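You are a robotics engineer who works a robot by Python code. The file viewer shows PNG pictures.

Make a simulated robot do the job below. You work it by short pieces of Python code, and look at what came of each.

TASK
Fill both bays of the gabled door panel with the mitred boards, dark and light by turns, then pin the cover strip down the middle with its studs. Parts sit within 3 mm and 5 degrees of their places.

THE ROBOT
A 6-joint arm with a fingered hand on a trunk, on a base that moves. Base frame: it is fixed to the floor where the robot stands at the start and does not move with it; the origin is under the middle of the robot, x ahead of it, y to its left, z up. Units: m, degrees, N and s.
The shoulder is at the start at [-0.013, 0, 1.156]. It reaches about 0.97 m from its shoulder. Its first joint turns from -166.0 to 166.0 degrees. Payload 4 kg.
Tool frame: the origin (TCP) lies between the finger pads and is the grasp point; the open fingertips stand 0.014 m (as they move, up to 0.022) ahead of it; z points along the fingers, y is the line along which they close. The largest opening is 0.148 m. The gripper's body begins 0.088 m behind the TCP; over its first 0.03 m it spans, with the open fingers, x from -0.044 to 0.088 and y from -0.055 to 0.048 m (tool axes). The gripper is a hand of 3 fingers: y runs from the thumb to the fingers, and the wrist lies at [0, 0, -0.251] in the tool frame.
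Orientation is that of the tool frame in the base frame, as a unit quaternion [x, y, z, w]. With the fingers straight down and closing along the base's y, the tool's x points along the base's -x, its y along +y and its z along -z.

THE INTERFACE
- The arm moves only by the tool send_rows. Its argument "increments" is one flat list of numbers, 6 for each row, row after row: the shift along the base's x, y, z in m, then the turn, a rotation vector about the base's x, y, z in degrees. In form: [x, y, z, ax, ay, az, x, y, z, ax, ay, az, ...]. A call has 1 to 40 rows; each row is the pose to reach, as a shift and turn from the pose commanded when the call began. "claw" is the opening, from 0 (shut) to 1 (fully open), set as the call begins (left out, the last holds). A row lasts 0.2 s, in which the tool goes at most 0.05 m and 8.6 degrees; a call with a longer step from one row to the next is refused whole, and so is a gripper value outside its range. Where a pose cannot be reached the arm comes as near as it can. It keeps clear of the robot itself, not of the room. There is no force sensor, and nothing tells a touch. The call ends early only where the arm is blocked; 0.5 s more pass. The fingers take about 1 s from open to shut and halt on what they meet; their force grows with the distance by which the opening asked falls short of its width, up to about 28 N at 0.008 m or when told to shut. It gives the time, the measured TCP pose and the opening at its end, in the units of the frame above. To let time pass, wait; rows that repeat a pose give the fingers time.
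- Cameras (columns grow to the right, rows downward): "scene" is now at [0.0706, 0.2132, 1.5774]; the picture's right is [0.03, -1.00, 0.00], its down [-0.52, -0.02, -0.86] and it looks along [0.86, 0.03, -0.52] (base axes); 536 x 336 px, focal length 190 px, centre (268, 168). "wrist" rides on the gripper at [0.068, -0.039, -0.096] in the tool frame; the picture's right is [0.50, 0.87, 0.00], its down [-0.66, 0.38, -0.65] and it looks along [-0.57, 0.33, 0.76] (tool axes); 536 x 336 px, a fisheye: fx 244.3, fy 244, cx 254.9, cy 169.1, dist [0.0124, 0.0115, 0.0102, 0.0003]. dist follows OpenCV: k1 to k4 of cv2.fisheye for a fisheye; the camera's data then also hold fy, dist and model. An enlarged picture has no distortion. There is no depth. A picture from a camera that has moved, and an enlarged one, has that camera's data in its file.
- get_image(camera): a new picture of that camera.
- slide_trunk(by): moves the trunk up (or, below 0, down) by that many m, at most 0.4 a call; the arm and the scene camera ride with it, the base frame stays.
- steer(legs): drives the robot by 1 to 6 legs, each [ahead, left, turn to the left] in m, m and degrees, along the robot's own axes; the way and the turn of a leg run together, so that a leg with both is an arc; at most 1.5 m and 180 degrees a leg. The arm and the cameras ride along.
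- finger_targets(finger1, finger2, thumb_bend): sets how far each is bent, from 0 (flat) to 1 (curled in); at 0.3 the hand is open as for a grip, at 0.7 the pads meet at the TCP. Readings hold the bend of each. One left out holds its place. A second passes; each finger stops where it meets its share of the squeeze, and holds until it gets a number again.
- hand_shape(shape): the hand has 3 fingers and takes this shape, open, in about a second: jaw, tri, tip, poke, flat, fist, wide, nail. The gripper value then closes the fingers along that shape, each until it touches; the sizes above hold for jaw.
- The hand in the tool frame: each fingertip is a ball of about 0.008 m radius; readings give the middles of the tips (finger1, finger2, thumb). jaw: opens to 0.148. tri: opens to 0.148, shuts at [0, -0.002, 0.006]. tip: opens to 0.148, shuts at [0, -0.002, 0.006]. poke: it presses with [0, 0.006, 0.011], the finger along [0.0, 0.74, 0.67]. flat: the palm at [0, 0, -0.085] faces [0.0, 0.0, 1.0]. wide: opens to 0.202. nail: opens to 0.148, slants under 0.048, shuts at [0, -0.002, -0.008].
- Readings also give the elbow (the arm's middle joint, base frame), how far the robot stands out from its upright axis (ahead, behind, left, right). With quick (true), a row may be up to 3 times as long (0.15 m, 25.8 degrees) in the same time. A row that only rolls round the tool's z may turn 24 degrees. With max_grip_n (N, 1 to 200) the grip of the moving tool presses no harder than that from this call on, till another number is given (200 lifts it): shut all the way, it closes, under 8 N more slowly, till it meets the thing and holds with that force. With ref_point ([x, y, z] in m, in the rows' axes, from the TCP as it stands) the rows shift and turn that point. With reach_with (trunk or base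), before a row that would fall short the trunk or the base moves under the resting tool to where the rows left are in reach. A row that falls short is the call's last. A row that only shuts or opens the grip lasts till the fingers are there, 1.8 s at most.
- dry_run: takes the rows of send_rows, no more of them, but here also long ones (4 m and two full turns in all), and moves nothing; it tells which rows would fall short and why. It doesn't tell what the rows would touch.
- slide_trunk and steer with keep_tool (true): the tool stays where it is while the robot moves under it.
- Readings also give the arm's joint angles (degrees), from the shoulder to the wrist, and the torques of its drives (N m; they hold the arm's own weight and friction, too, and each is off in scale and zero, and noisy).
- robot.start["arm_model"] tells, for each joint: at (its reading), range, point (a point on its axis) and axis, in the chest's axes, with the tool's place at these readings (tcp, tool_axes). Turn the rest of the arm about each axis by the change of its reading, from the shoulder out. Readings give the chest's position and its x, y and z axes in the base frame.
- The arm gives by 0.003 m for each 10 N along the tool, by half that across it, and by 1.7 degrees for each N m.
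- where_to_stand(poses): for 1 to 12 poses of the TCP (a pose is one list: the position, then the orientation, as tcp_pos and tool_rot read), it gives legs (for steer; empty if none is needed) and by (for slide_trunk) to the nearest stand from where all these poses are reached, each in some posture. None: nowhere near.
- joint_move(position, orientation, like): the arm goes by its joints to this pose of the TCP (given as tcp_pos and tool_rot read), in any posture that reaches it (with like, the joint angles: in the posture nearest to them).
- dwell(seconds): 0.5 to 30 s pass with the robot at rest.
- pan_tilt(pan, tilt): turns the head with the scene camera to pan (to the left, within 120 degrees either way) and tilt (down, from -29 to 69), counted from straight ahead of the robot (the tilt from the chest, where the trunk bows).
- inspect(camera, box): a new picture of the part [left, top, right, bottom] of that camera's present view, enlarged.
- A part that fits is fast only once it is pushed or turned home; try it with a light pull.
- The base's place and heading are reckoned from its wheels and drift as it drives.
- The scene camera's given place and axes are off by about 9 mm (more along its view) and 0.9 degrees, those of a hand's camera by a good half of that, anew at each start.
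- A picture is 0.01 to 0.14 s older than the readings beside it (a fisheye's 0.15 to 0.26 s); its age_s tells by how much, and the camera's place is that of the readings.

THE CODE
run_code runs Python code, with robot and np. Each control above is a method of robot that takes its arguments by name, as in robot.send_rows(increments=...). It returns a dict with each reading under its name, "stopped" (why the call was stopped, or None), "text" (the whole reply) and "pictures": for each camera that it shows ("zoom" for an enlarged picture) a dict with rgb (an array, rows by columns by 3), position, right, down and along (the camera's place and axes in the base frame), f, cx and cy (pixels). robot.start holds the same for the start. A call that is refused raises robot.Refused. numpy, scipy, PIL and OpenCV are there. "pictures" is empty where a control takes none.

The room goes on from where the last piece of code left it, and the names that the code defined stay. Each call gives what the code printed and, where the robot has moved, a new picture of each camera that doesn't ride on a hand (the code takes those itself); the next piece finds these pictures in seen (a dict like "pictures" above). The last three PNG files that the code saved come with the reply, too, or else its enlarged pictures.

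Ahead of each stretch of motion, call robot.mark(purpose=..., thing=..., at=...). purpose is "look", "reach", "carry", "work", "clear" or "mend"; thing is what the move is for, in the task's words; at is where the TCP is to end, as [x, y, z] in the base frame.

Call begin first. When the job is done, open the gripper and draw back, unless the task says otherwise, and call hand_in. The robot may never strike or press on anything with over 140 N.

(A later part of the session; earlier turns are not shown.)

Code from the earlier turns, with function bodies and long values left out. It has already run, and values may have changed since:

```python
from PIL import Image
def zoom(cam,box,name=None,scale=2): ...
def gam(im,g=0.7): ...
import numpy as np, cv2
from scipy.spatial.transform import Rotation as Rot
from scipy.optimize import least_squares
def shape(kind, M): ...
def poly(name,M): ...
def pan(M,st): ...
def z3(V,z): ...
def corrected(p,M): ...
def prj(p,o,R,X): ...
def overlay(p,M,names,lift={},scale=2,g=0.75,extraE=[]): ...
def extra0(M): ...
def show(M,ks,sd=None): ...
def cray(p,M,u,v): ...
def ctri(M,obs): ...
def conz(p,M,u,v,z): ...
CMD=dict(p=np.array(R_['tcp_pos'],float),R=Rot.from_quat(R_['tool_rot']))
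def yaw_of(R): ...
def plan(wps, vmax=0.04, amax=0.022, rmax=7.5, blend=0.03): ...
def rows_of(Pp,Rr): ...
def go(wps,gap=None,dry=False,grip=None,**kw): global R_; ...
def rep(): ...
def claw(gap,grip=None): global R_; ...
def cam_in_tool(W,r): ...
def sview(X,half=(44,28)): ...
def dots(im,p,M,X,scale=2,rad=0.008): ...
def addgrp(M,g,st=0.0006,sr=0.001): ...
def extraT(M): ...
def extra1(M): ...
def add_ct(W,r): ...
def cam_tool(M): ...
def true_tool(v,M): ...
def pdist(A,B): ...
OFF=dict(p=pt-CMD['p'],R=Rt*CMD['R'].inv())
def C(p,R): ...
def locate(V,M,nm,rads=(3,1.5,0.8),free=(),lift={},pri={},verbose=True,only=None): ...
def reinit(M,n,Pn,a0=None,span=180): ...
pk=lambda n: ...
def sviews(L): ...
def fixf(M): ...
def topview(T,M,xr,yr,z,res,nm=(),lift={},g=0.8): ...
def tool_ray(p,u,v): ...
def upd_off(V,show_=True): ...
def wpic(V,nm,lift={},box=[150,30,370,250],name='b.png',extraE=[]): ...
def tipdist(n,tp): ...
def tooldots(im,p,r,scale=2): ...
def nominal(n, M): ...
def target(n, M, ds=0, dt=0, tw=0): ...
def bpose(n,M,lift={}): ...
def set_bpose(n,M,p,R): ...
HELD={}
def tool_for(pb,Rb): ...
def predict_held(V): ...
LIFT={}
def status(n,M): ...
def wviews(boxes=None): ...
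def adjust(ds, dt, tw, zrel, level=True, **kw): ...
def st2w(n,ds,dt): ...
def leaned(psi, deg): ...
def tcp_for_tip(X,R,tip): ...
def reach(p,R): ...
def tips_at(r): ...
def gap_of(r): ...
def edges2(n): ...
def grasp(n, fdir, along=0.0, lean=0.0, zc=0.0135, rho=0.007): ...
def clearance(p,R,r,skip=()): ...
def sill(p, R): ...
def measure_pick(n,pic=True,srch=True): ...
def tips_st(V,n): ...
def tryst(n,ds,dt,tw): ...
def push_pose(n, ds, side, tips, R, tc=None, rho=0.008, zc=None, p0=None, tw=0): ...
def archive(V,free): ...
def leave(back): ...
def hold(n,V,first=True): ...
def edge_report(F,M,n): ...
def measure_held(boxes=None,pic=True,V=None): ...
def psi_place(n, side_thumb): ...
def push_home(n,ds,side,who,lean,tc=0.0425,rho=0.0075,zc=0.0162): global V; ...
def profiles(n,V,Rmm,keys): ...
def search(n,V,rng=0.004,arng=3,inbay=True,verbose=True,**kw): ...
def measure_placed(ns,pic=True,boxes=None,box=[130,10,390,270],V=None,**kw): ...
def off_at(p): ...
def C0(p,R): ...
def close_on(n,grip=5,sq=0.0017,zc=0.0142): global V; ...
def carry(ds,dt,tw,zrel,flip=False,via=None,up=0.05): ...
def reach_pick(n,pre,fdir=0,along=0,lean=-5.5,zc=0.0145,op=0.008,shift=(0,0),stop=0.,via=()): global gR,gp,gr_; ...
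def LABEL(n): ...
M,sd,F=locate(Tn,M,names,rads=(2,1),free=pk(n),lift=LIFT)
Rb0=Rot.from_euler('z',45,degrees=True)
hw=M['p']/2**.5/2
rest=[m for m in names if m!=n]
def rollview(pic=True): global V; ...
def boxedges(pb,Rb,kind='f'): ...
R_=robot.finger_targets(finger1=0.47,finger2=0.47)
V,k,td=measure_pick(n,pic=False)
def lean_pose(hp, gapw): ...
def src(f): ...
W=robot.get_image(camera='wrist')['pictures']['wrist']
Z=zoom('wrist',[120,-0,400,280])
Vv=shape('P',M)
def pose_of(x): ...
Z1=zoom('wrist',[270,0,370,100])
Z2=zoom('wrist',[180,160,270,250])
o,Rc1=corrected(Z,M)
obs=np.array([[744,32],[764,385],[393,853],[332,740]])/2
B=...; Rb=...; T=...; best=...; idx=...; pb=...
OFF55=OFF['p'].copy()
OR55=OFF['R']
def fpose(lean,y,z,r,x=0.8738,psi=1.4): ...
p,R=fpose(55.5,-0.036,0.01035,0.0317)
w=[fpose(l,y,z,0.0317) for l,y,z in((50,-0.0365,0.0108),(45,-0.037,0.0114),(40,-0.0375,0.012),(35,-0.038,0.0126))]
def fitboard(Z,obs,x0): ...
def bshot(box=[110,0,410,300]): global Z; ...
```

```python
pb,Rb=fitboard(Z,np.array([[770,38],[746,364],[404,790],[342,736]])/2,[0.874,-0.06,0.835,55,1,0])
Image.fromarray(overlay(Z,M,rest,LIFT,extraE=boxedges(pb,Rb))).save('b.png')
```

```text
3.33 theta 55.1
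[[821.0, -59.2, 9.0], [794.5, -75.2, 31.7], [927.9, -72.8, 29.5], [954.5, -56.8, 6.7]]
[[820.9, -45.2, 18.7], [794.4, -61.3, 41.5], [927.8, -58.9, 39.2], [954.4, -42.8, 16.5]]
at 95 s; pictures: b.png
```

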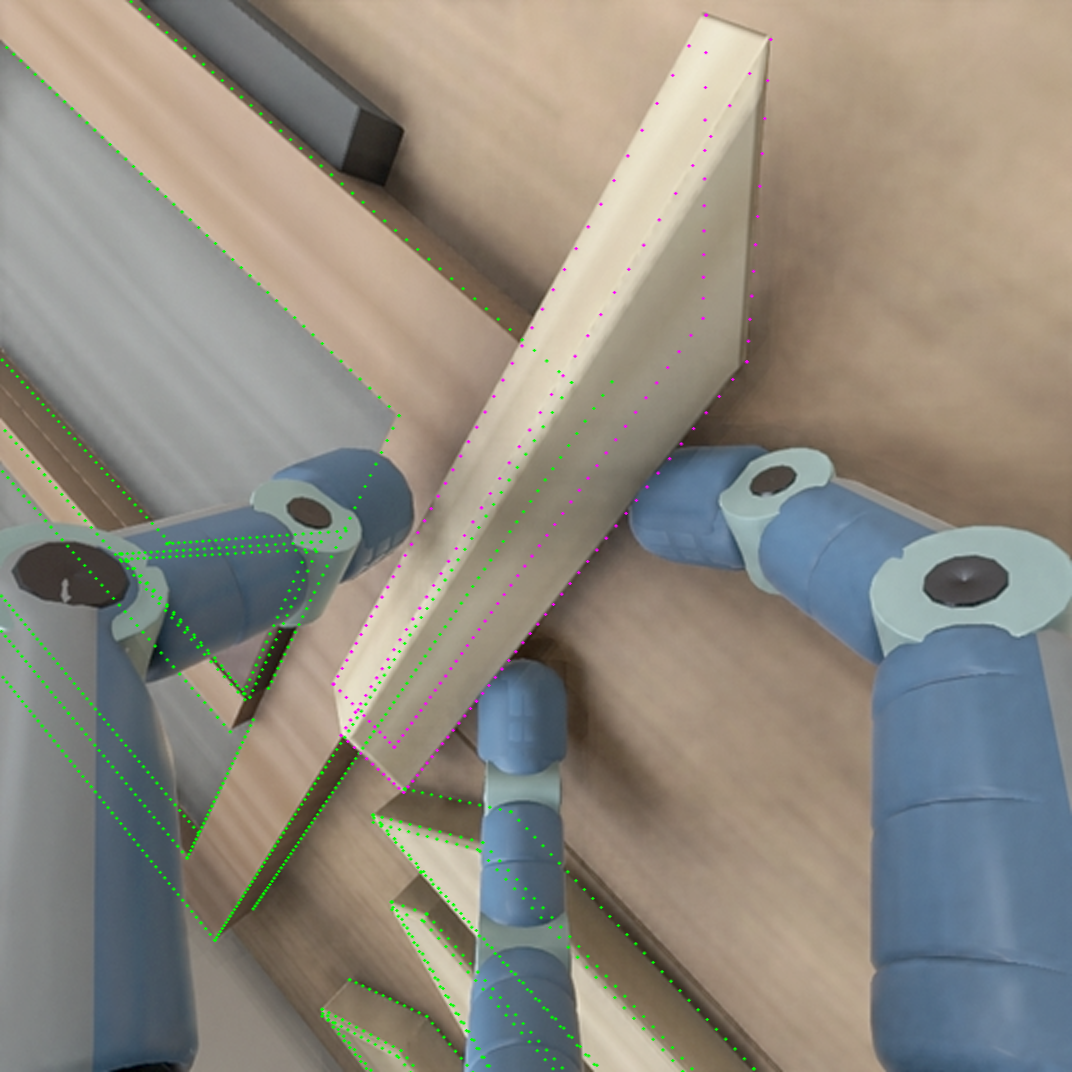

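```python
pt,Rt=true_tool(V[0],M);OFF35=OFF['p'].copy()
def fpose(lean,y,z,r,x=0.8738,psi=1.4):
    R=leaned(psi,-lean);m=R.apply(tips_at(r)[:2].mean(0));p=np.array([x,y,M['z0']+z])-m
    return C(p,R)
w=[fpose(l,y,z,0.038) for l,y,z in((30,-0.0366,0.0114),(25,-0.0372,0.0114),(20,-0.0378,0.0112))]
go(w,gap=gap_of(0.038),vmax=0.01,amax=0.005,blend=0.002,rmax=5)
pt,Rt=rollview();bshot()
```

```text
t 96.4 tcp [0.8758, -0.0528, 0.842] err [1.  0.1 0.1] [-0.13 -0.28  0.03] gap 0.0608 tips [[0.033, 0.0185, 0.0071], [-0.033, 0.0192, 0.0072], [0.0002, -0.0374, 0.0065]]
true [ 0.8742 -0.0528  0.8433] off [-0.6  0.2  1.4] [-0.3  -0.38  0.22]
tips [[840.9, -38.8, 9.7], [906.9, -36.4, 9.8], [875.0, -90.1, 29.9]]
at 96 s; pictures: scene, b.png
```

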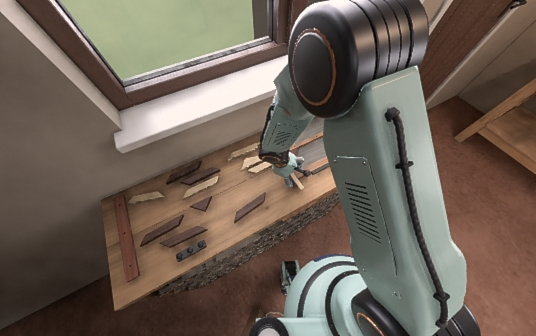

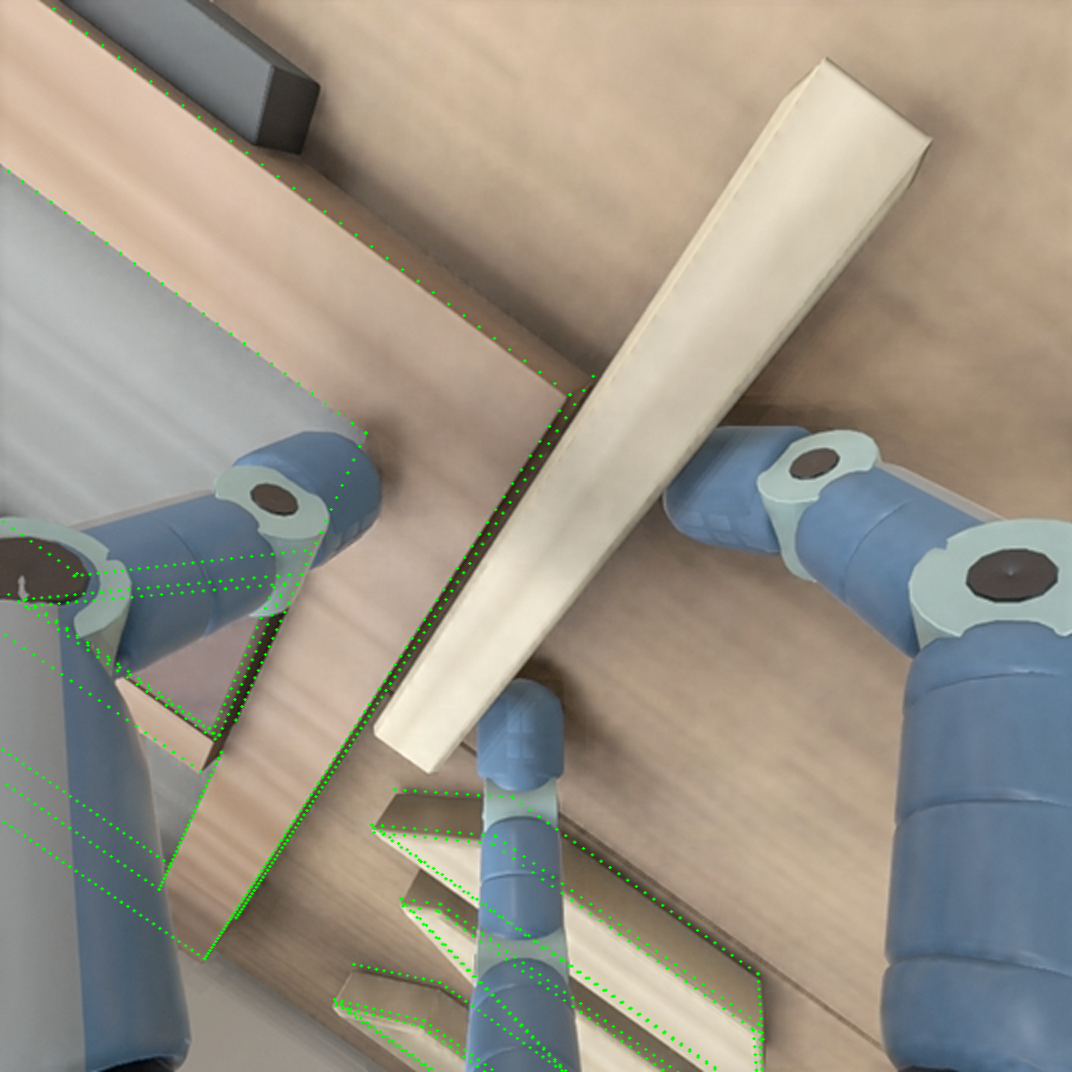

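```python
o,Rc1=corrected(Z,M)
obs=np.array([[826,60],[932,140],[374,733],[432,772]])/2
def res(x):
    pb,Rb=pose_of(x);Vn=Vv[[3,3,1,1]];X=pb+Rb.apply(np.c_[Vn,[0.0014,0.0156,0.0014,0.0156]]);return np.r_[(prj(Z,o,Rc1,X)-obs).ravel(),x[5]*1]
s=least_squares(res,[0.874,-0.06,0.834,90,1,0],x_scale=[1e-3,1e-3,1e-3,1,1,1]);print(s.cost,s.x.round(4))
pb,Rb=pose_of(s.x)
for zz in(0,0.017):print(((pb+Rb.apply(z3(Vv,zz))-[0,0,M['z0']])*1e3).round(1).tolist())
Image.fromarray(overlay(Z,M,rest,LIFT,extraE=boxedges(pb,Rb))).save('b.png')
print(poly('fZ0',M).round(4))
```

```text
25.61853841661366 [ 8.73500e-01 -6.29000e-02  8.37400e-01  9.08587e+01  1.98730e+00
 -9.00000e-04]
[[926.6, -60.8, 30.7], [953.8, -60.3, 3.5], [820.4, -64.9, 3.5], [793.2, -65.5, 30.7]]
[[926.0, -43.8, 30.4], [953.2, -43.3, 3.2], [819.8, -47.9, 3.2], [792.6, -48.5, 30.4]]
[[ 0.9442 -0.0196]
 [ 0.9717 -0.0465]
 [ 0.9701  0.087 ]
 [ 0.9654  0.0916]
 [ 0.9431  0.0687]]
at 96 s; pictures: b.png
```

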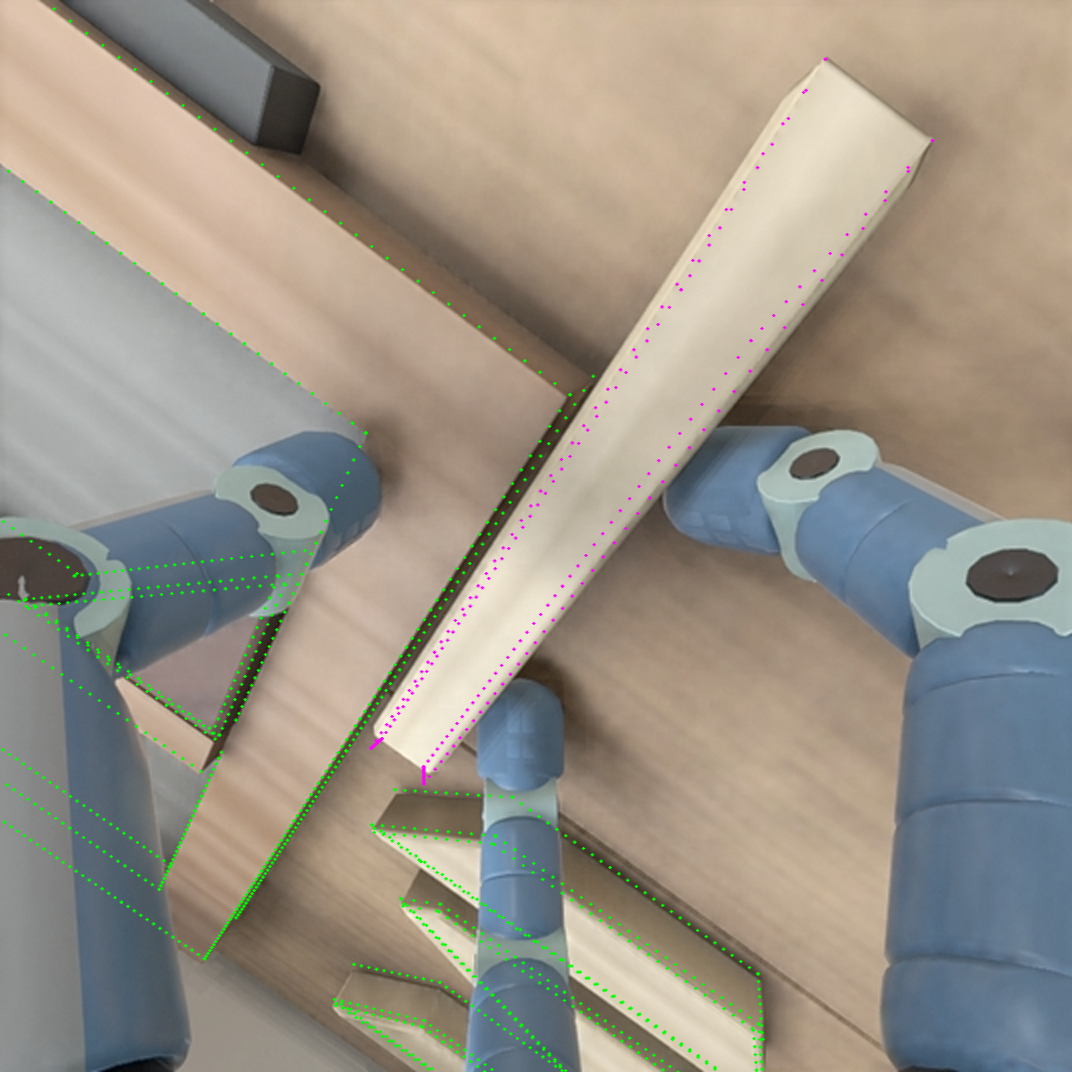

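```python
def res(x):
    pb,Rb=pose_of(x);Vn=Vv[[3,3,0,0]];X=pb+Rb.apply(np.c_[Vn,[0.0014,0.0156,0.0005,0.0165]]);return np.r_[(prj(Z,o,Rc1,X)-obs).ravel(),x[5]*1]
s=least_squares(res,[0.874,-0.06,0.834,90,1,0],x_scale=[1e-3,1e-3,1e-3,1,1,1]);print(s.cost,s.x.round(4))
pb,Rb=pose_of(s.x)
for zz in(0,0.017):print(((pb+Rb.apply(z3(Vv,zz))-[0,0,M['z0']])*1e3).round(1).tolist())
yr=pb[1];assert -0.066<yr<-0.059 and abs(s.x[3]-90)<5
ft=np.array(R_['fingertips']);R=leaned(1.6,-19)
def tpose(y,z): return C(np.array([0.8745,y,M['z0']+z])-R.apply(ft[2]),R)
y0=yr-0.0073
w=[tpose(y0-0.004,0.0291),tpose(y0+0.0005,0.0291)]+[tpose(y0+0.0005+a,0.0291+0.85*b) for a,b in((0.0047,0.0023),(0.0098,0.0038),(0.015,0.00435),(0.0185,0.0042))]
print(((w[0][0]+OFF['p']+R.apply(ft)-[0,0,M['z0']])*1e3).round(1))
robot.mark(purpose="mend",thing=LABEL('fP9'),at=list(map(float,w[-1][0])))
go(w,vmax=0.005,amax=0.003,blend=0.001,rmax=5)
pt,Rt=rollview();bshot()
```

```text
1.5986077489249781 [ 8.72800e-01 -6.32000e-02  8.33900e-01  9.03472e+01  1.65000e+00
 -9.40000e-03]
[[925.9, -61.6, 27.2], [953.1, -60.9, -0.0], [819.7, -64.8, -0.0], [792.5, -65.4, 27.2]]
[[925.4, -44.6, 27.1], [952.6, -43.9, -0.1], [819.2, -47.8, -0.1], [792.0, -48.4, 27.1]]
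[[840.2 -22.8  10.3]
 [906.2 -20.3  10. ]
 [874.5 -74.5  29.1]]
t 98.6 tcp [0.8743, -0.0138, 0.8465] err [0.1 0.4 0.9] [-0.07 -0.37  0.01] gap 0.0614 tips [[0.033, 0.0185, 0.0071], [-0.033, 0.0192, 0.0072], [0.0001, -0.0397, 0.0061]]
true [ 0.874  -0.0148  0.847 ] off [-0.2 -0.6  1.4] [-0.16 -0.21 -0.04]
tips [[840.6, -0.4, 14.1], [906.6, 1.8, 13.6], [874.9, -54.4, 33.7]]
at 99 s; pictures: scene, b.png
```

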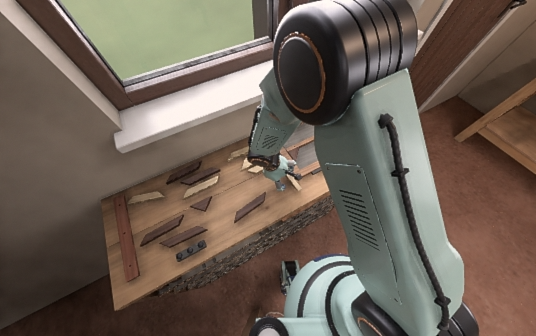

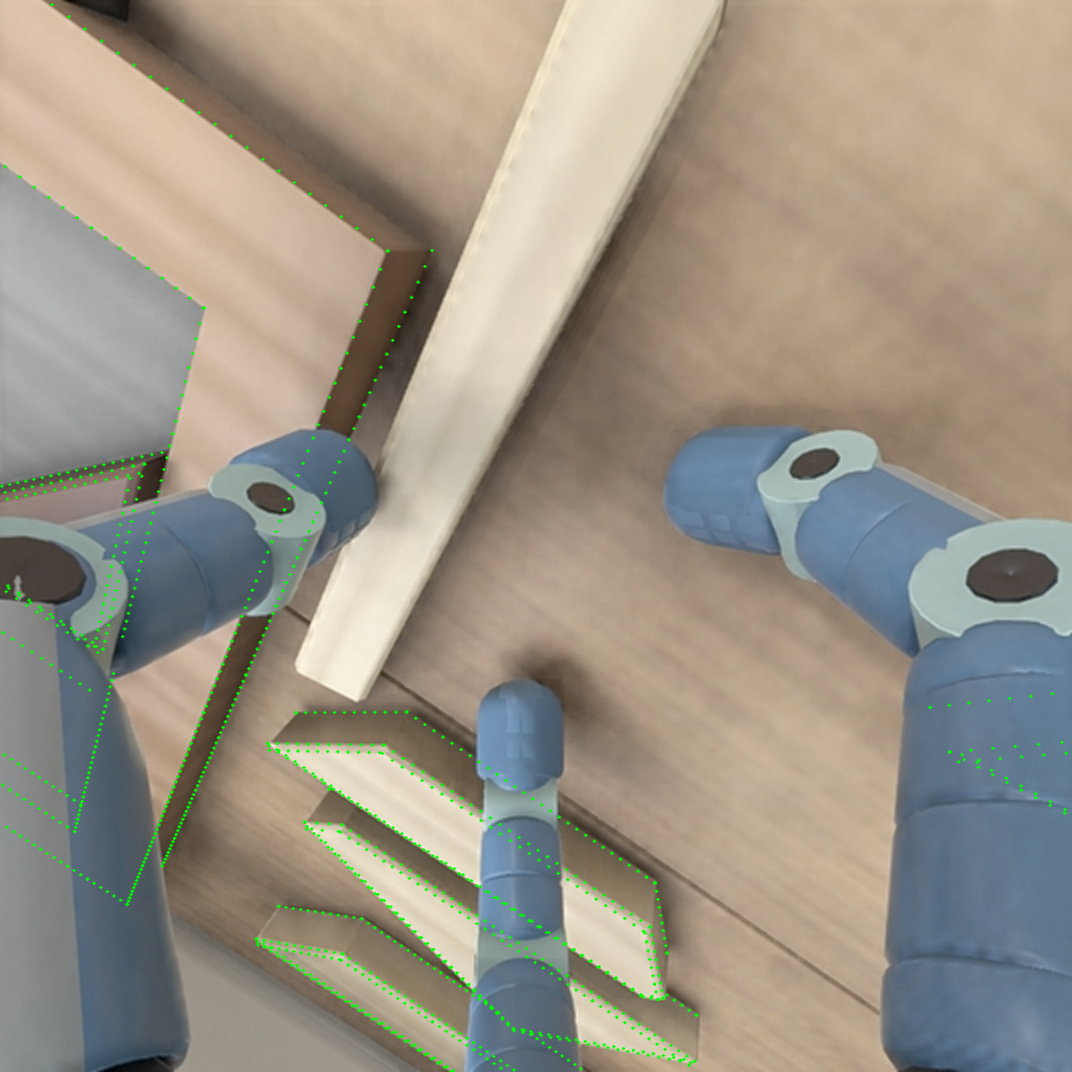

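```python
W=robot.get_image(camera='wrist')['pictures']['wrist'];W['cam']='wrist';W['grp']=V[0]['grp']
Image.fromarray(overlay(W,M,rest,LIFT)).save('w.png')
Z1=zoom('wrist',[180,100,270,190]);Z2=zoom('wrist',[230,0,340,110])
Image.fromarray(np.hstack([gam(Z1['rgb']),gam(Z2['rgb'])])).resize((1608,804),Image.BICUBIC).save('z.png')
sv=sview([0.87,-0.04,0.83],half=(30,20));Image.fromarray(overlay(sv,M,rest,LIFT)).save('s.png')
print(R_['text'][:600])
```

```text
clock: 98.6
tcp_pos: [0.8743, -0.0138, 0.8465]
tool_rot: [-0.012, 0.986, -0.163, 0.002]
finger_gap: 0.0614
shape: jaw
bend: [0.54, 0.53, 0.53]
fingertips: [[0.033, 0.0185, 0.0071], [-0.033, 0.0192, 0.0072], [0.0001, -0.0397, 0.0061]]
joint angles: [-31.7, 38.6, 0.0, 119.4, -51.1, 28.2, -39.1]
joint torques: [-0.94, -16.19, -1.25, -3.1, -0.15, 0.23, 0.09]
elbow: [0.7367, 0.042, 1.4031]
joints allow a turn about the tool's z of: [210.0, -130.0]
trunk travel left (down, up): [-0.303, 0.014]
robot x, y, heading: [0.465, 0.0237, -26.9]
stands out: [0.425, 0.26, 0.334, 0.26]
chest position: [0.4246,
at 99 s; pictures: w.png, z.png, s.png
```

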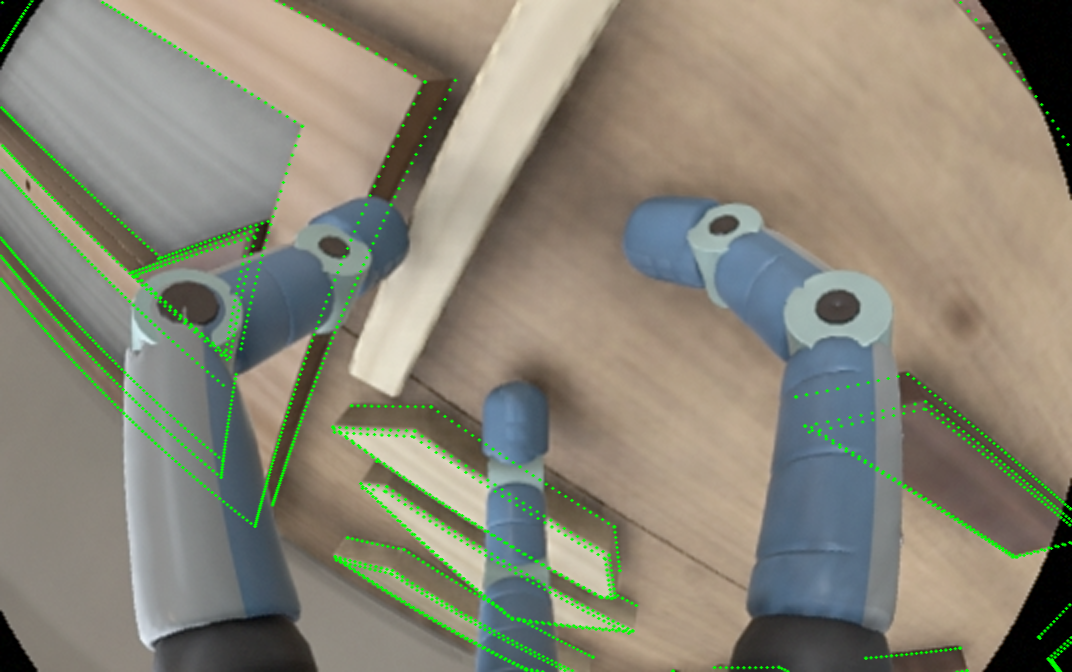

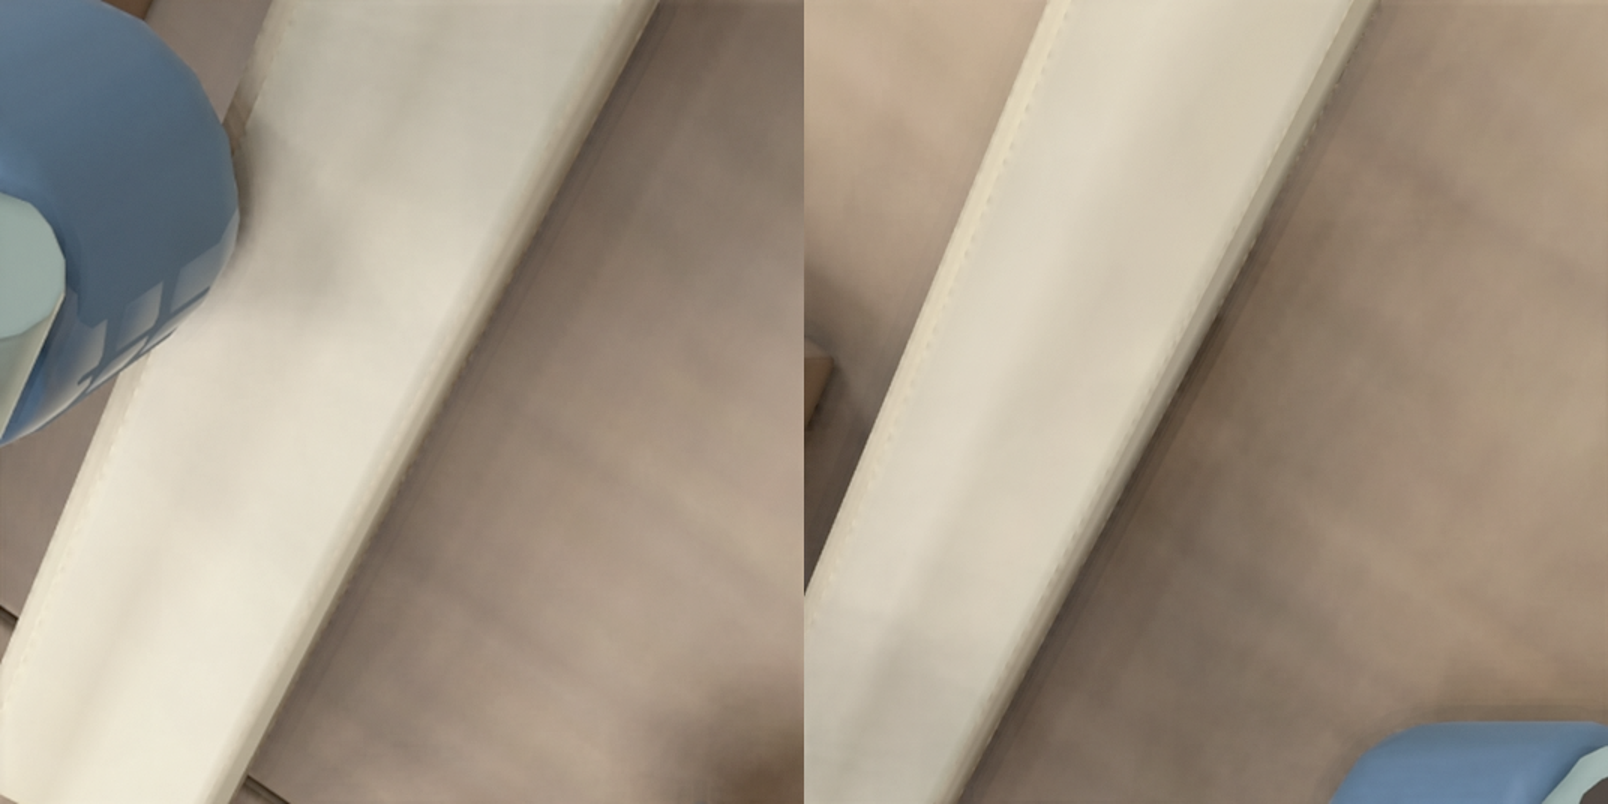

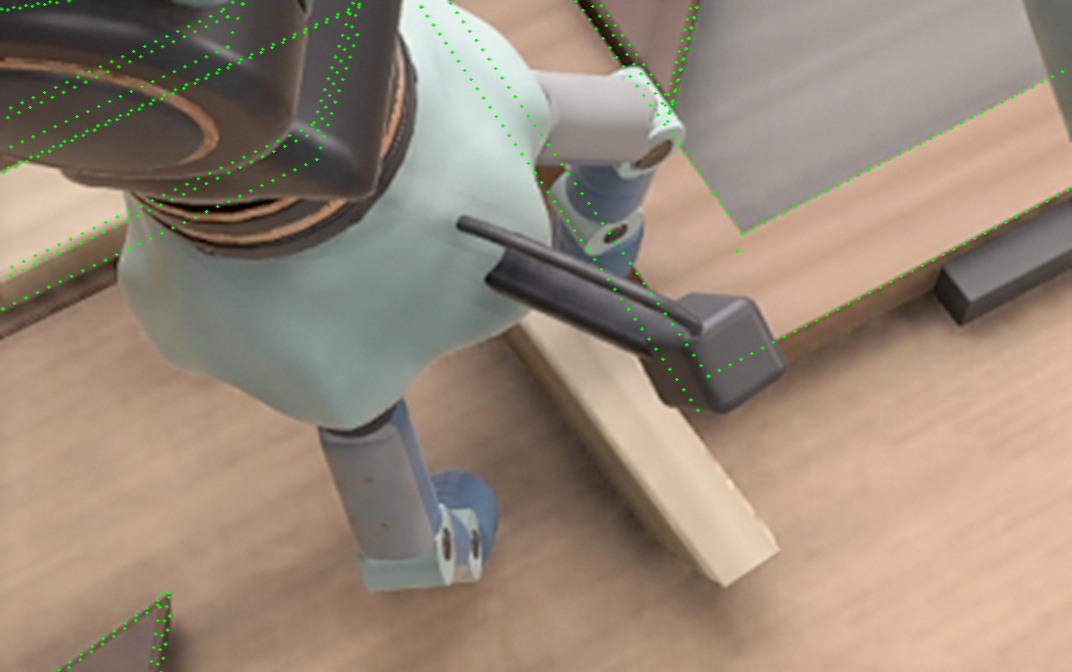

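```python
o,Rc1=corrected(Z,M)
for u,v in((297,666),(360,702),(563,0),(420,360),(724,30),(530,385)):
    print((u,v),[(conz(Z,M,u/2,v/2,M['z0']+h)*1e3).round(1)[:2].tolist() for h in(0.0258,0.0,)])
for u,v in((780,550),(725,587)): print((conz(sv,M,u/2,v/2,M['z0']+0.0272)*1e3).round(1))
print(o)
os_,Rs_=corrected(sv,M)
def res(x):
    pb,Rb=pose_of(x);X=pb+Rb.apply(np.c_[Vv[[3,3,0,0]],[0.0014,0.0156,0.0005,0.0165]])
    r=[(prj(Z,o,Rc1,X[2:])-np.array([[297,666],[360,702]])/2).ravel(),(prj(sv,os_,Rs_,X[:2])-np.array([[780,550],[725,587]])/2).ravel()*0.3]
    A=pb+Rb.apply(np.c_[Vv[[3,0]]+np.array([[0.001,-0.001]])*0,[0,0]]);A=A+Rb.apply([-0.001,-0.001,0])*-1
    uv=prj(Z,o,Rc1,A);n=np.array([-(uv[1]-uv[0])[1],(uv[1]-uv[0])[0]]);n/=np.linalg.norm(n)
    r.append((np.array([[563,0],[420,360]])/2-uv[0])@n)
    Ball=pb+Rb.apply(np.r_[z3(Vv,0.0014),z3(Vv,0.0156)]);r.append([(Ball[:,2].min()-M['z0'])*1e4,x[5]*10])
    return np.concatenate(r)
s=least_squares(res,[0.874,-0.05,0.834,90,1,0],x_scale=[1e-3,1e-3,1e-3,1,1,1]);print(s.cost,s.x.round(4),s.fun.round(1))
pb,Rb=pose_of(s.x)
for zz in(0,0.017):print(((pb+Rb.apply(z3(Vv,zz))-[0,0,M['z0']])*1e3).round(1).tolist())
Image.fromarray(overlay(Z,M,rest,LIFT,extraE=boxedges(pb,Rb))).save('b.png')
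```

```text
(297, 666) [[926.9, -47.2], [955.7, -53.2]]
(360, 702) [[924.7, -30.3], [952.9, -32.2]]
(563, 0) [[802.1, -57.1], [799.8, -65.6]]
(420, 360) [[849.7, -53.2], [859.3, -60.7]]
(724, 30) [[794.9, -38.4], [790.8, -42.2]]
(530, 385) [[842.1, -35.7], [849.7, -38.9]]
[793.1 -55.8 847.5]
[791.2 -40.  847.5]
[ 0.81132204 -0.02291809  0.94975153]
1.813350205023957 [ 8.71900e-01 -5.19000e-02  8.34800e-01  9.31721e+01  4.53470e+00
 -1.00000e-04] [ 0.3  0.6 -0.6 -0.1  0.7  0.5  1.3 -0.1  0.3 -0.1 -0.1 -0. ]
[[924.8, -46.9, 28.0], [952.0, -46.3, 0.9], [818.9, -56.8, 0.9], [791.7, -57.5, 28.0]]
[[923.4, -30.0, 27.1], [950.7, -29.4, -0.1], [817.6, -39.9, -0.1], [790.4, -40.6, 27.1]]
at 99 s; pictures: b.png
```

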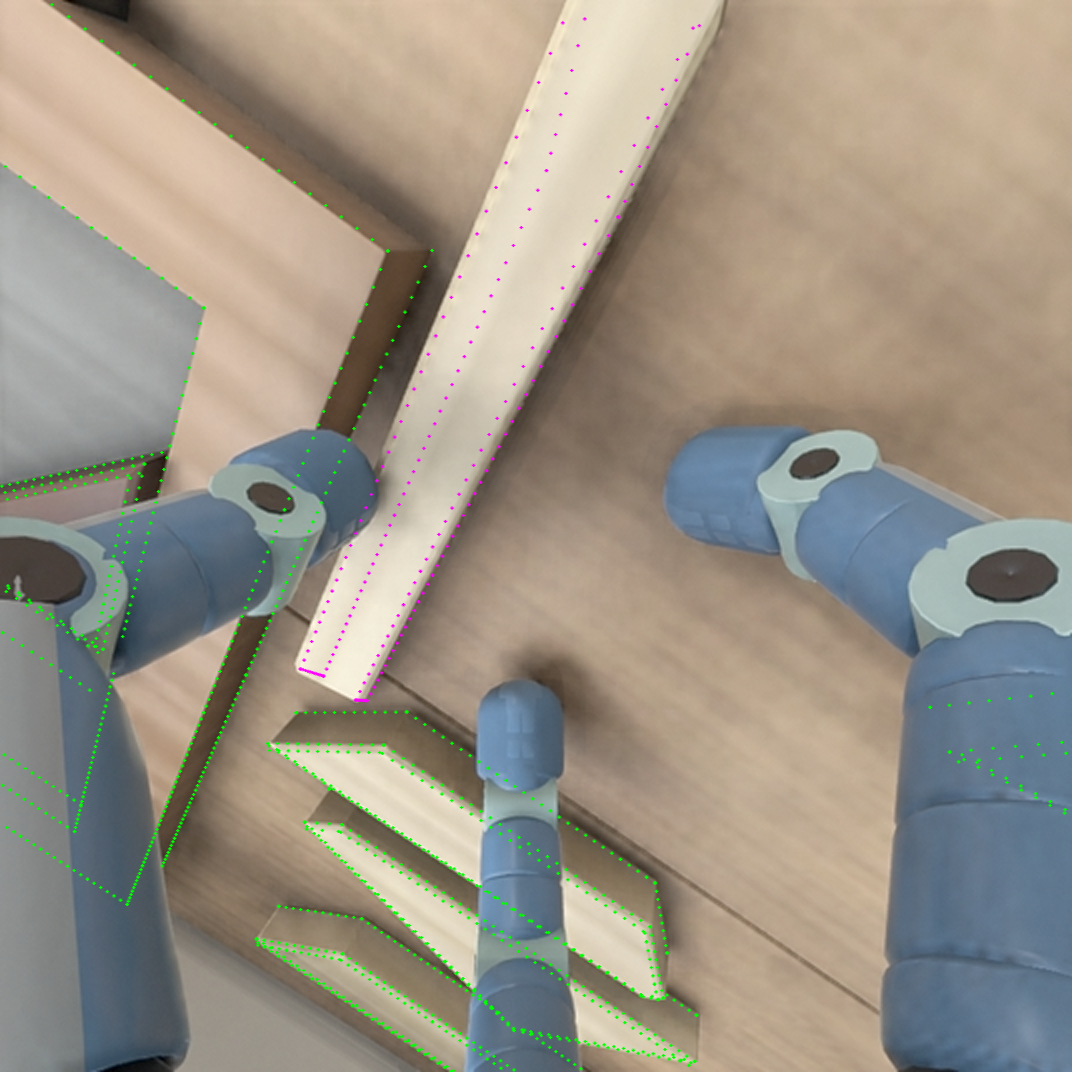

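```python
psib=4.5;ub=np.array([np.cos(np.radians(psib)),np.sin(np.radians(psib)),0]);nb=np.array([-ub[1],ub[0],0]);rear=np.array([0.8719,-0.0519,M['z0']])
def thpose(dn,z,lean,r):
    R=leaned(psib,-lean);return rear+nb*dn+[0,0,z]-R.apply(tips_at(r)[2]),R
robot.mark(purpose="mend",thing=LABEL('fP9'),at=list(map(float,thpose(-0.008,0.0243,2,0.0255)[0])))
go([C(*thpose(-0.007,0.038,16,0.0397)),C0(*thpose(-0.0225,0.040,6,0.0397))],vmax=0.01,amax=0.006,blend=0.003,rmax=6)
go([C0(*thpose(-0.0086,0.035,2,0.0255))],gap=gap_of(0.0255),vmax=0.008,amax=0.006,blend=0.003,rmax=6)
pt,Rt=rollview();Z=zoom('wrist',[110,0,410,300]);Z['cam']='wrist';Z['grp']=V[0]['grp']
pb0,Rb_=pose_of([0.8719,-0.0519,M['z0']+0.0136,90,4.5,0]);Image.fromarray(overlay(Z,M,rest,LIFT,extraE=boxedges(pb0,Rb_))).save('b.png')
```

```text
t 99.9 tcp [0.8703, -0.034, 0.8637] err [0.4 1.5 3. ] [-0.19  0.01  0.2 ] gap 0.0609 tips [[0.033, 0.0185, 0.0071], [-0.033, 0.0192, 0.0072], [0.0004, -0.0378, 0.0056]]
t 100.8 tcp [0.869, -0.0346, 0.8601] err [-0.9  1.4  1.1] [ 0.17 -0.03  0.09] gap 0.0372 tips [[0.0216, 0.0126, 0.005], [-0.0217, 0.012, 0.0044], [0.0, -0.0253, 0.0047]]
true [ 0.8697 -0.0352  0.8601] off [-0.2  0.8  1.1] [ 0.06 -0.05 -0.03]
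tips [[847.2, -24.5, 34.3], [890.4, -21.7, 35.0], [871.7, -60.6, 35.9]]
at 101 s; pictures: scene, b.png
```

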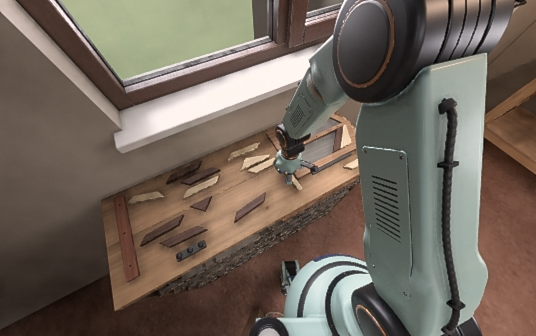

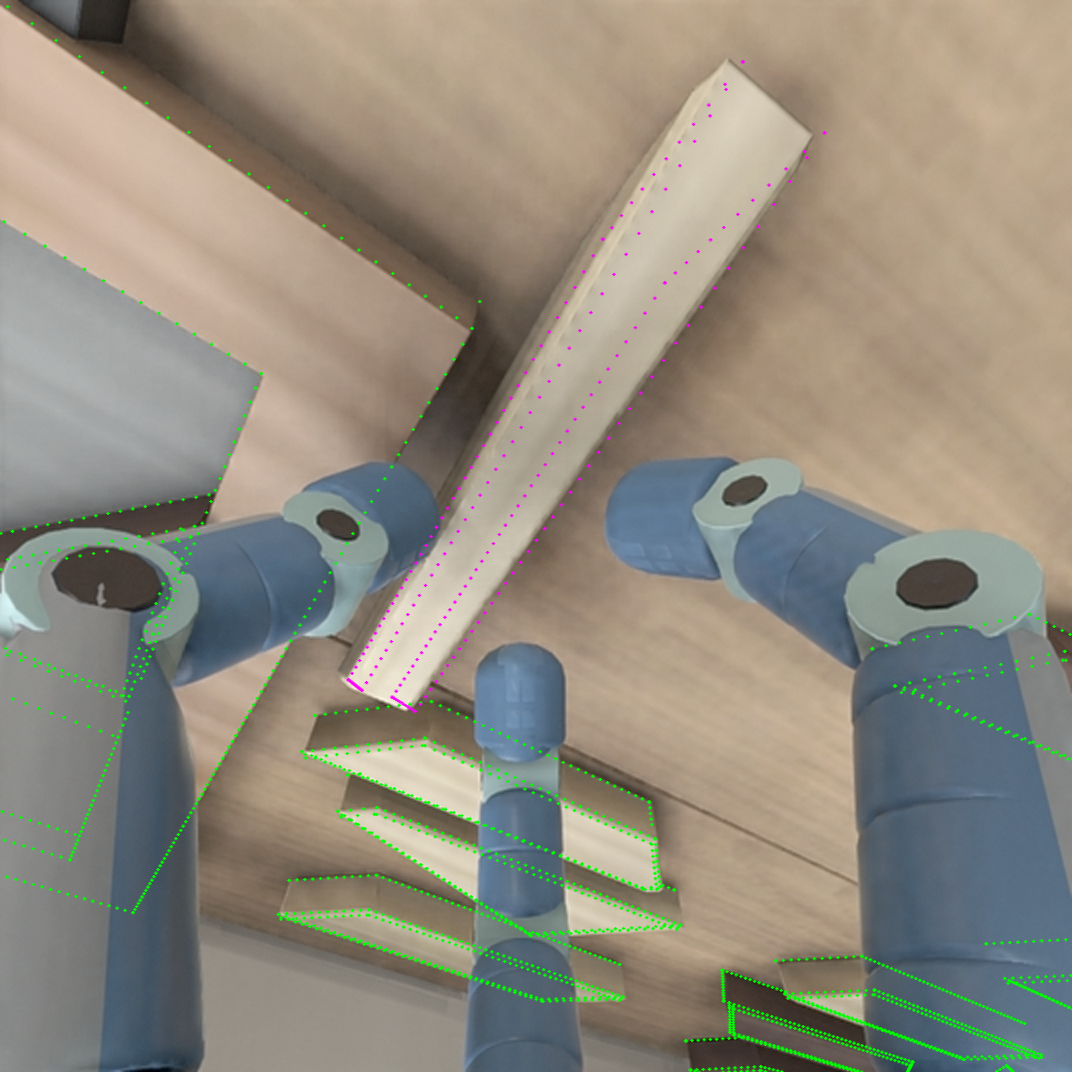

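```python
pt,Rt=true_tool(V[0],M)
go([C(pt+[-0.001,0.0003,-0.009],Rt),C(pt+[-0.0015,0.0016,-0.0128],Rt)],vmax=0.005,amax=0.004,blend=0.002)
claw(gap_of(0.0150),grip=6)
pt,Rt=rollview();bshot()
```

```text
t 101.9 tcp [0.8682, -0.0326, 0.8467] err [-0.2  1.8  0.5] [ 0.17 -0.03  0.09] gap 0.0364 tips [[0.0224, 0.0128, 0.0058], [-0.023, 0.0131, 0.0054], [0.0003, -0.0256, 0.0057]]
t 102.9 tcp [0.8683, -0.0328, 0.8465] err [-0.1  1.6  0.3] [ 0.17 -0.03  0.09] gap 0.0272 tips [[0.0131, 0.0092, 0.0044], [-0.0142, 0.0096, 0.0038], [0.0005, -0.0211, 0.0049]]
true [ 0.8676 -0.0336  0.8462] off [-0.8  0.8  0. ] [0.17 0.07 0.01]
tips [[853.9, -25.6, 21.2], [881.0, -23.1, 21.8], [868.8, -54.8, 21.7]]
at 103 s; pictures: scene, b.png
```

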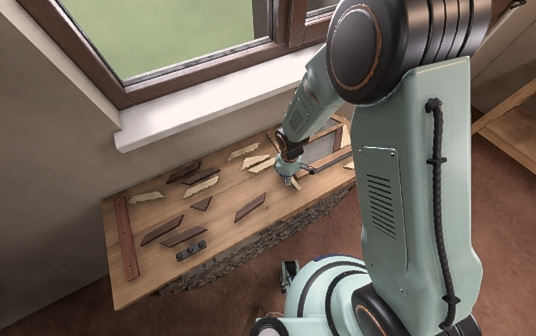

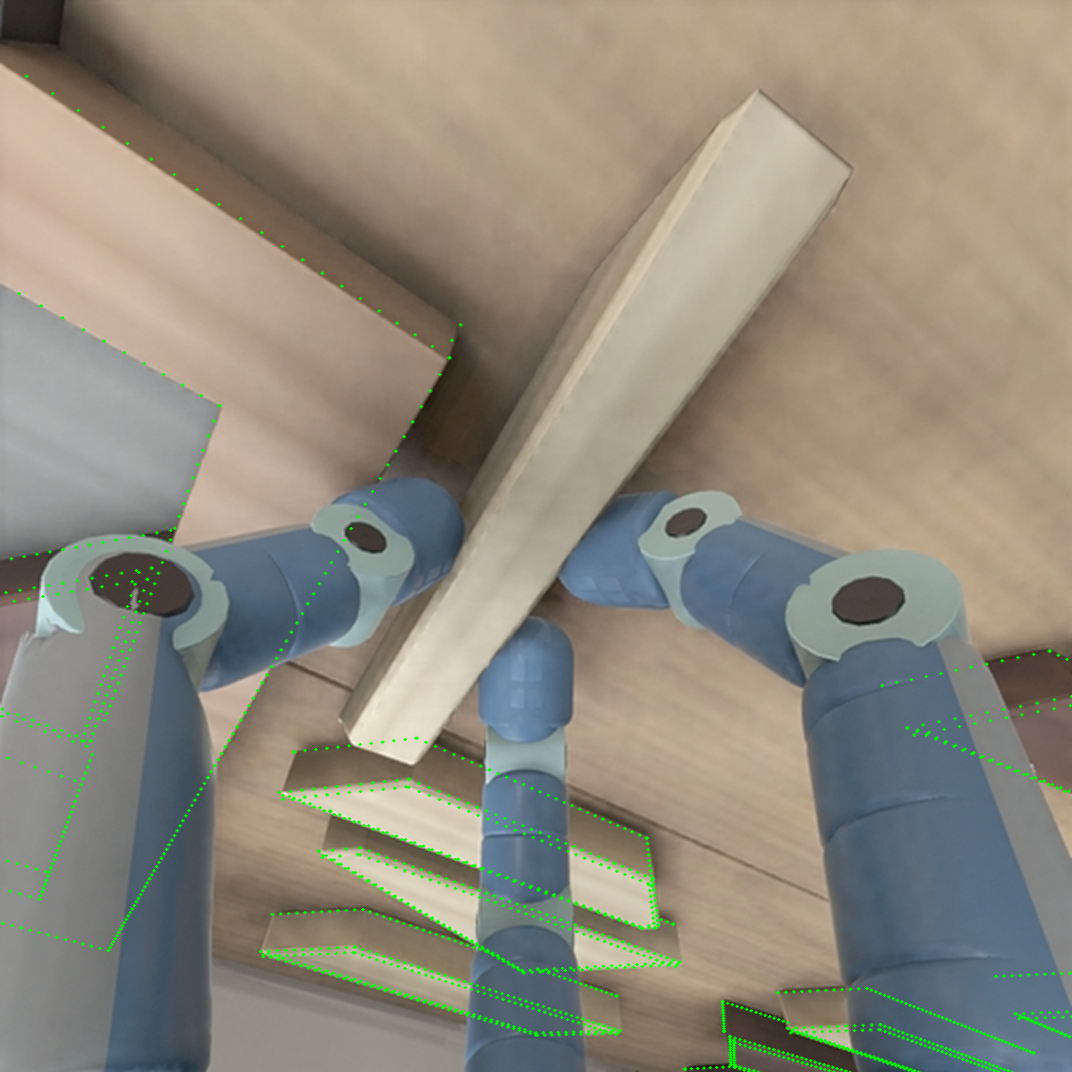

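```python
o,Rc1=corrected(Z,M)
def fitup(Z,obs,vi,zs,x0):
    o,Rc1=corrected(Z,M)
    def res(x):
        pb,Rb=pose_of(x);X=pb+Rb.apply(np.c_[Vv[vi],zs]);return np.r_[(prj(Z,o,Rc1,X)-np.array(obs)/2).ravel(),x[5]*1]
    s=least_squares(res,x0,x_scale=[1e-3,1e-3,1e-3,1,1,1]);print(round(s.cost,2),s.x.round(4),s.fun.round(1));pb,Rb=pose_of(s.x)
    for zz in(0,0.017):print(((pb+Rb.apply(z3(Vv,zz))-[0,0,M['z0']])*1e3).round(1).tolist())
    return pb,Rb,s.x
pb,Rb,xb=fitup(Z,[[759,90],[853,170],[352,743],[413,765],[340,718]],[3,3,0,0,1],[0.0014,0.0156,0.0014,0.0156,0.0014],[0.87,-0.05,0.834,90,4,0])
Image.fromarray(overlay(Z,M,rest,LIFT,extraE=boxedges(pb,Rb))).save('b.png')
HELD.update(n='fP9',p=Rt.inv().apply(pb-pt),R=Rt.inv()*Rb);ft=np.array(R_['fingertips'])
def rollpose(th,x,y,h,psi=2):
    Rb=Rot.from_euler('z',psi,degrees=True)*Rot.from_euler('x',-th,degrees=True)*Rb0
    piv=Rb.apply(Rb0.inv().apply([0,hw,0.0156]))   # low front edge, from the board's origin
    return tool_for(np.array([x,y,M['z0']+h])-piv,Rb)
for th in(90,110,125,130):
    p,R=rollpose(th,0.858,-0.030,0.0003);print(th,p.round(4),((p+R.apply(ft)-[0,0,M['z0']])*1e3).round(1).tolist(),((p+R.apply(tips_at(0.036))-[0,0,M['z0']])*1e3).round(1).tolist())
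```

```text
7.68 [ 8.72600e-01 -4.85000e-02  8.33500e-01  9.03614e+01  4.93900e+00
 -2.25000e-02] [ 1.4  1.1 -1.2 -1.4  0.7  0.  -1.7 -1.1  0.5  1.9 -0. ]
[[925.6, -43.8, 26.8], [952.7, -41.6, -0.4], [819.7, -53.2, -0.4], [792.6, -55.4, 26.8]]
[[924.1, -26.9, 26.7], [951.2, -24.7, -0.5], [818.2, -36.2, -0.5], [791.1, -38.4, 26.7]]
90 [ 0.8543 -0.0305  0.847 ] [[841.0, -21.8, 22.1], [868.2, -20.7, 22.6], [854.4, -51.8, 22.3]] [[822.7, -13.6, 20.5], [885.0, -11.9, 20.4], [855.3, -66.7, 21.8]]
110 [ 0.854  -0.0215  0.8456] [[840.7, -14.9, 17.8], [868.0, -13.6, 18.2], [854.1, -42.9, 28.4]] [[822.5, -7.7, 13.2], [884.8, -6.0, 13.3], [855.0, -57.1, 33.0]]
125 [ 0.8538 -0.0153  0.8425] [[840.6, -10.9, 13.1], [867.9, -9.5, 13.4], [853.8, -35.2, 30.8]] [[822.4, -5.2, 6.7], [884.7, -3.4, 6.9], [854.6, -47.7, 38.9]]
130 [ 0.8537 -0.0135  0.8411] [[840.6, -9.9, 11.3], [867.8, -8.4, 11.6], [853.7, -32.6, 31.1]] [[822.4, -4.7, 4.4], [884.7, -3.0, 4.7], [854.5, -44.3, 40.3]]
at 103 s; pictures: b.png
```

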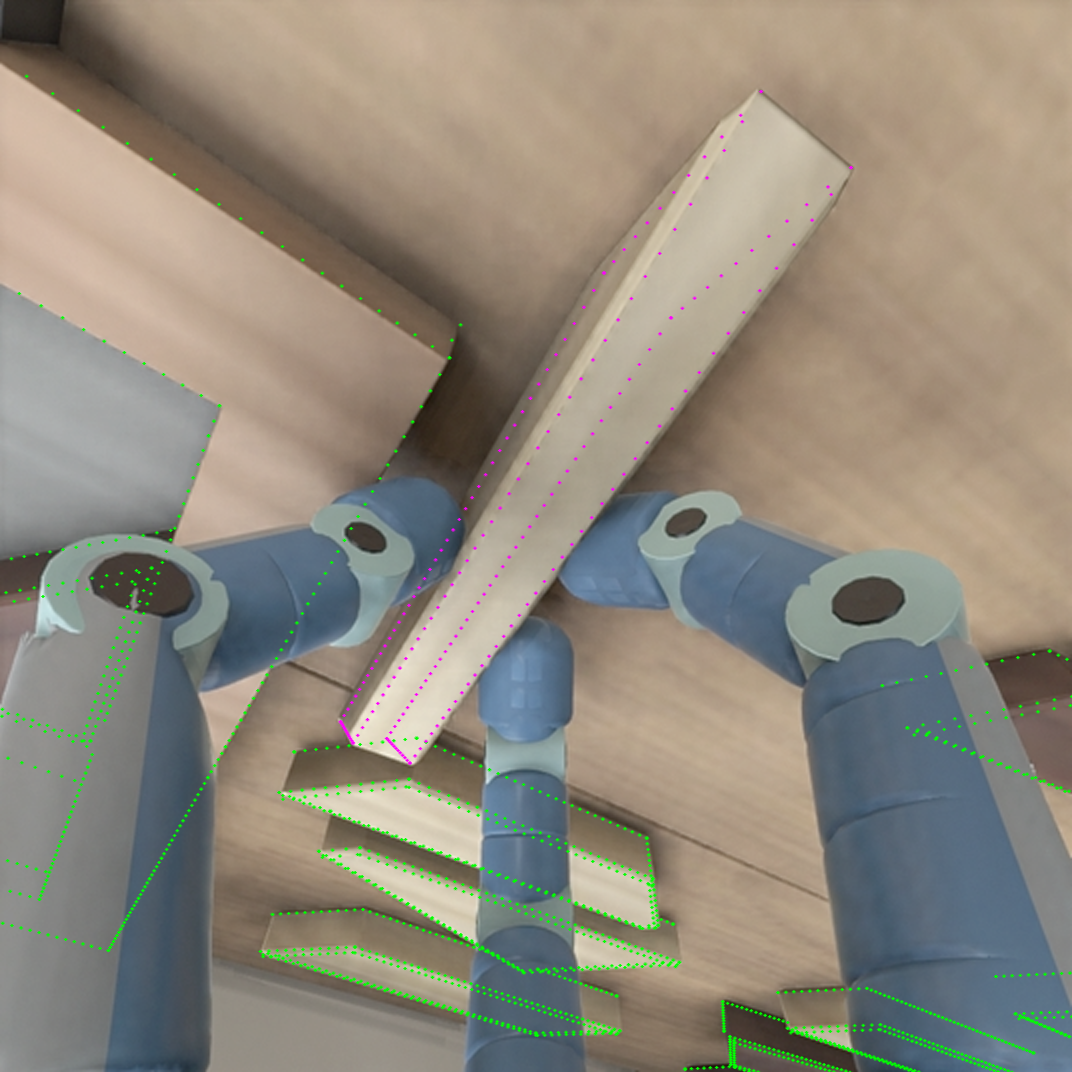

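```python
def CC(p,R,lean):
    u=np.clip(lean/35,0,1);return p-((1-u)*OFF['p']+u*np.array([-0.0006,-0.0005,0.0012])),R
w=[CC(*rollpose(th,x,y,h,ps),th-88) for th,x,y,h,ps in((91,0.870,-0.031,0.002,4.5),(100,0.860,-0.028,0.002,3),(110,0.854,-0.024,0.0015,2),(120,0.852,-0.022,0.001,2),(128,0.852,-0.022,0.0003,2))]
robot.mark(purpose="mend",thing=LABEL('fP9'),at=list(map(float,w[-1][0])))
go(w,vmax=0.012,amax=0.005,blend=0.003,rmax=6)
pt,Rt=rollview();bshot()
pb,Rb=pt+Rt.apply(HELD['p']),Rt*HELD['R'];print(np.degrees(np.arccos(Rb.apply([0,0,1])[2])),(pb+Rb.apply(z3(Vv,0.0156))-[0,0,M['z0']]).round(4))
Image.fromarray(overlay(Z,M,rest,LIFT,extraE=boxedges(pb,Rb))).save('b.png')
```

```text
t 105.3 tcp [0.8489, -0.0032, 0.8422] err [0.6 2.5 1.7] [ 0.06 -0.28  0.04] gap 0.0257 tips [[0.0116, 0.0086, 0.004], [-0.0128, 0.0093, 0.0042], [0.0, -0.0219, 0.0055]]
true [ 0.8477 -0.0042  0.8414] off [-0.6  1.5  1. ] [ 0.12 -0.08  0.12]
tips [[836.1, -0.5, 12.5], [860.4, 0.7, 12.0], [848.3, -24.6, 30.8]]
127.88145768739035 [[ 9.045e-01 -1.300e-03  2.160e-02]
 [ 9.323e-01 -1.700e-02  1.000e-04]
 [ 7.989e-01 -2.190e-02 -0.000e+00]
 [ 7.711e-01 -6.200e-03  2.140e-02]]
at 105 s; pictures: scene, b.png
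```

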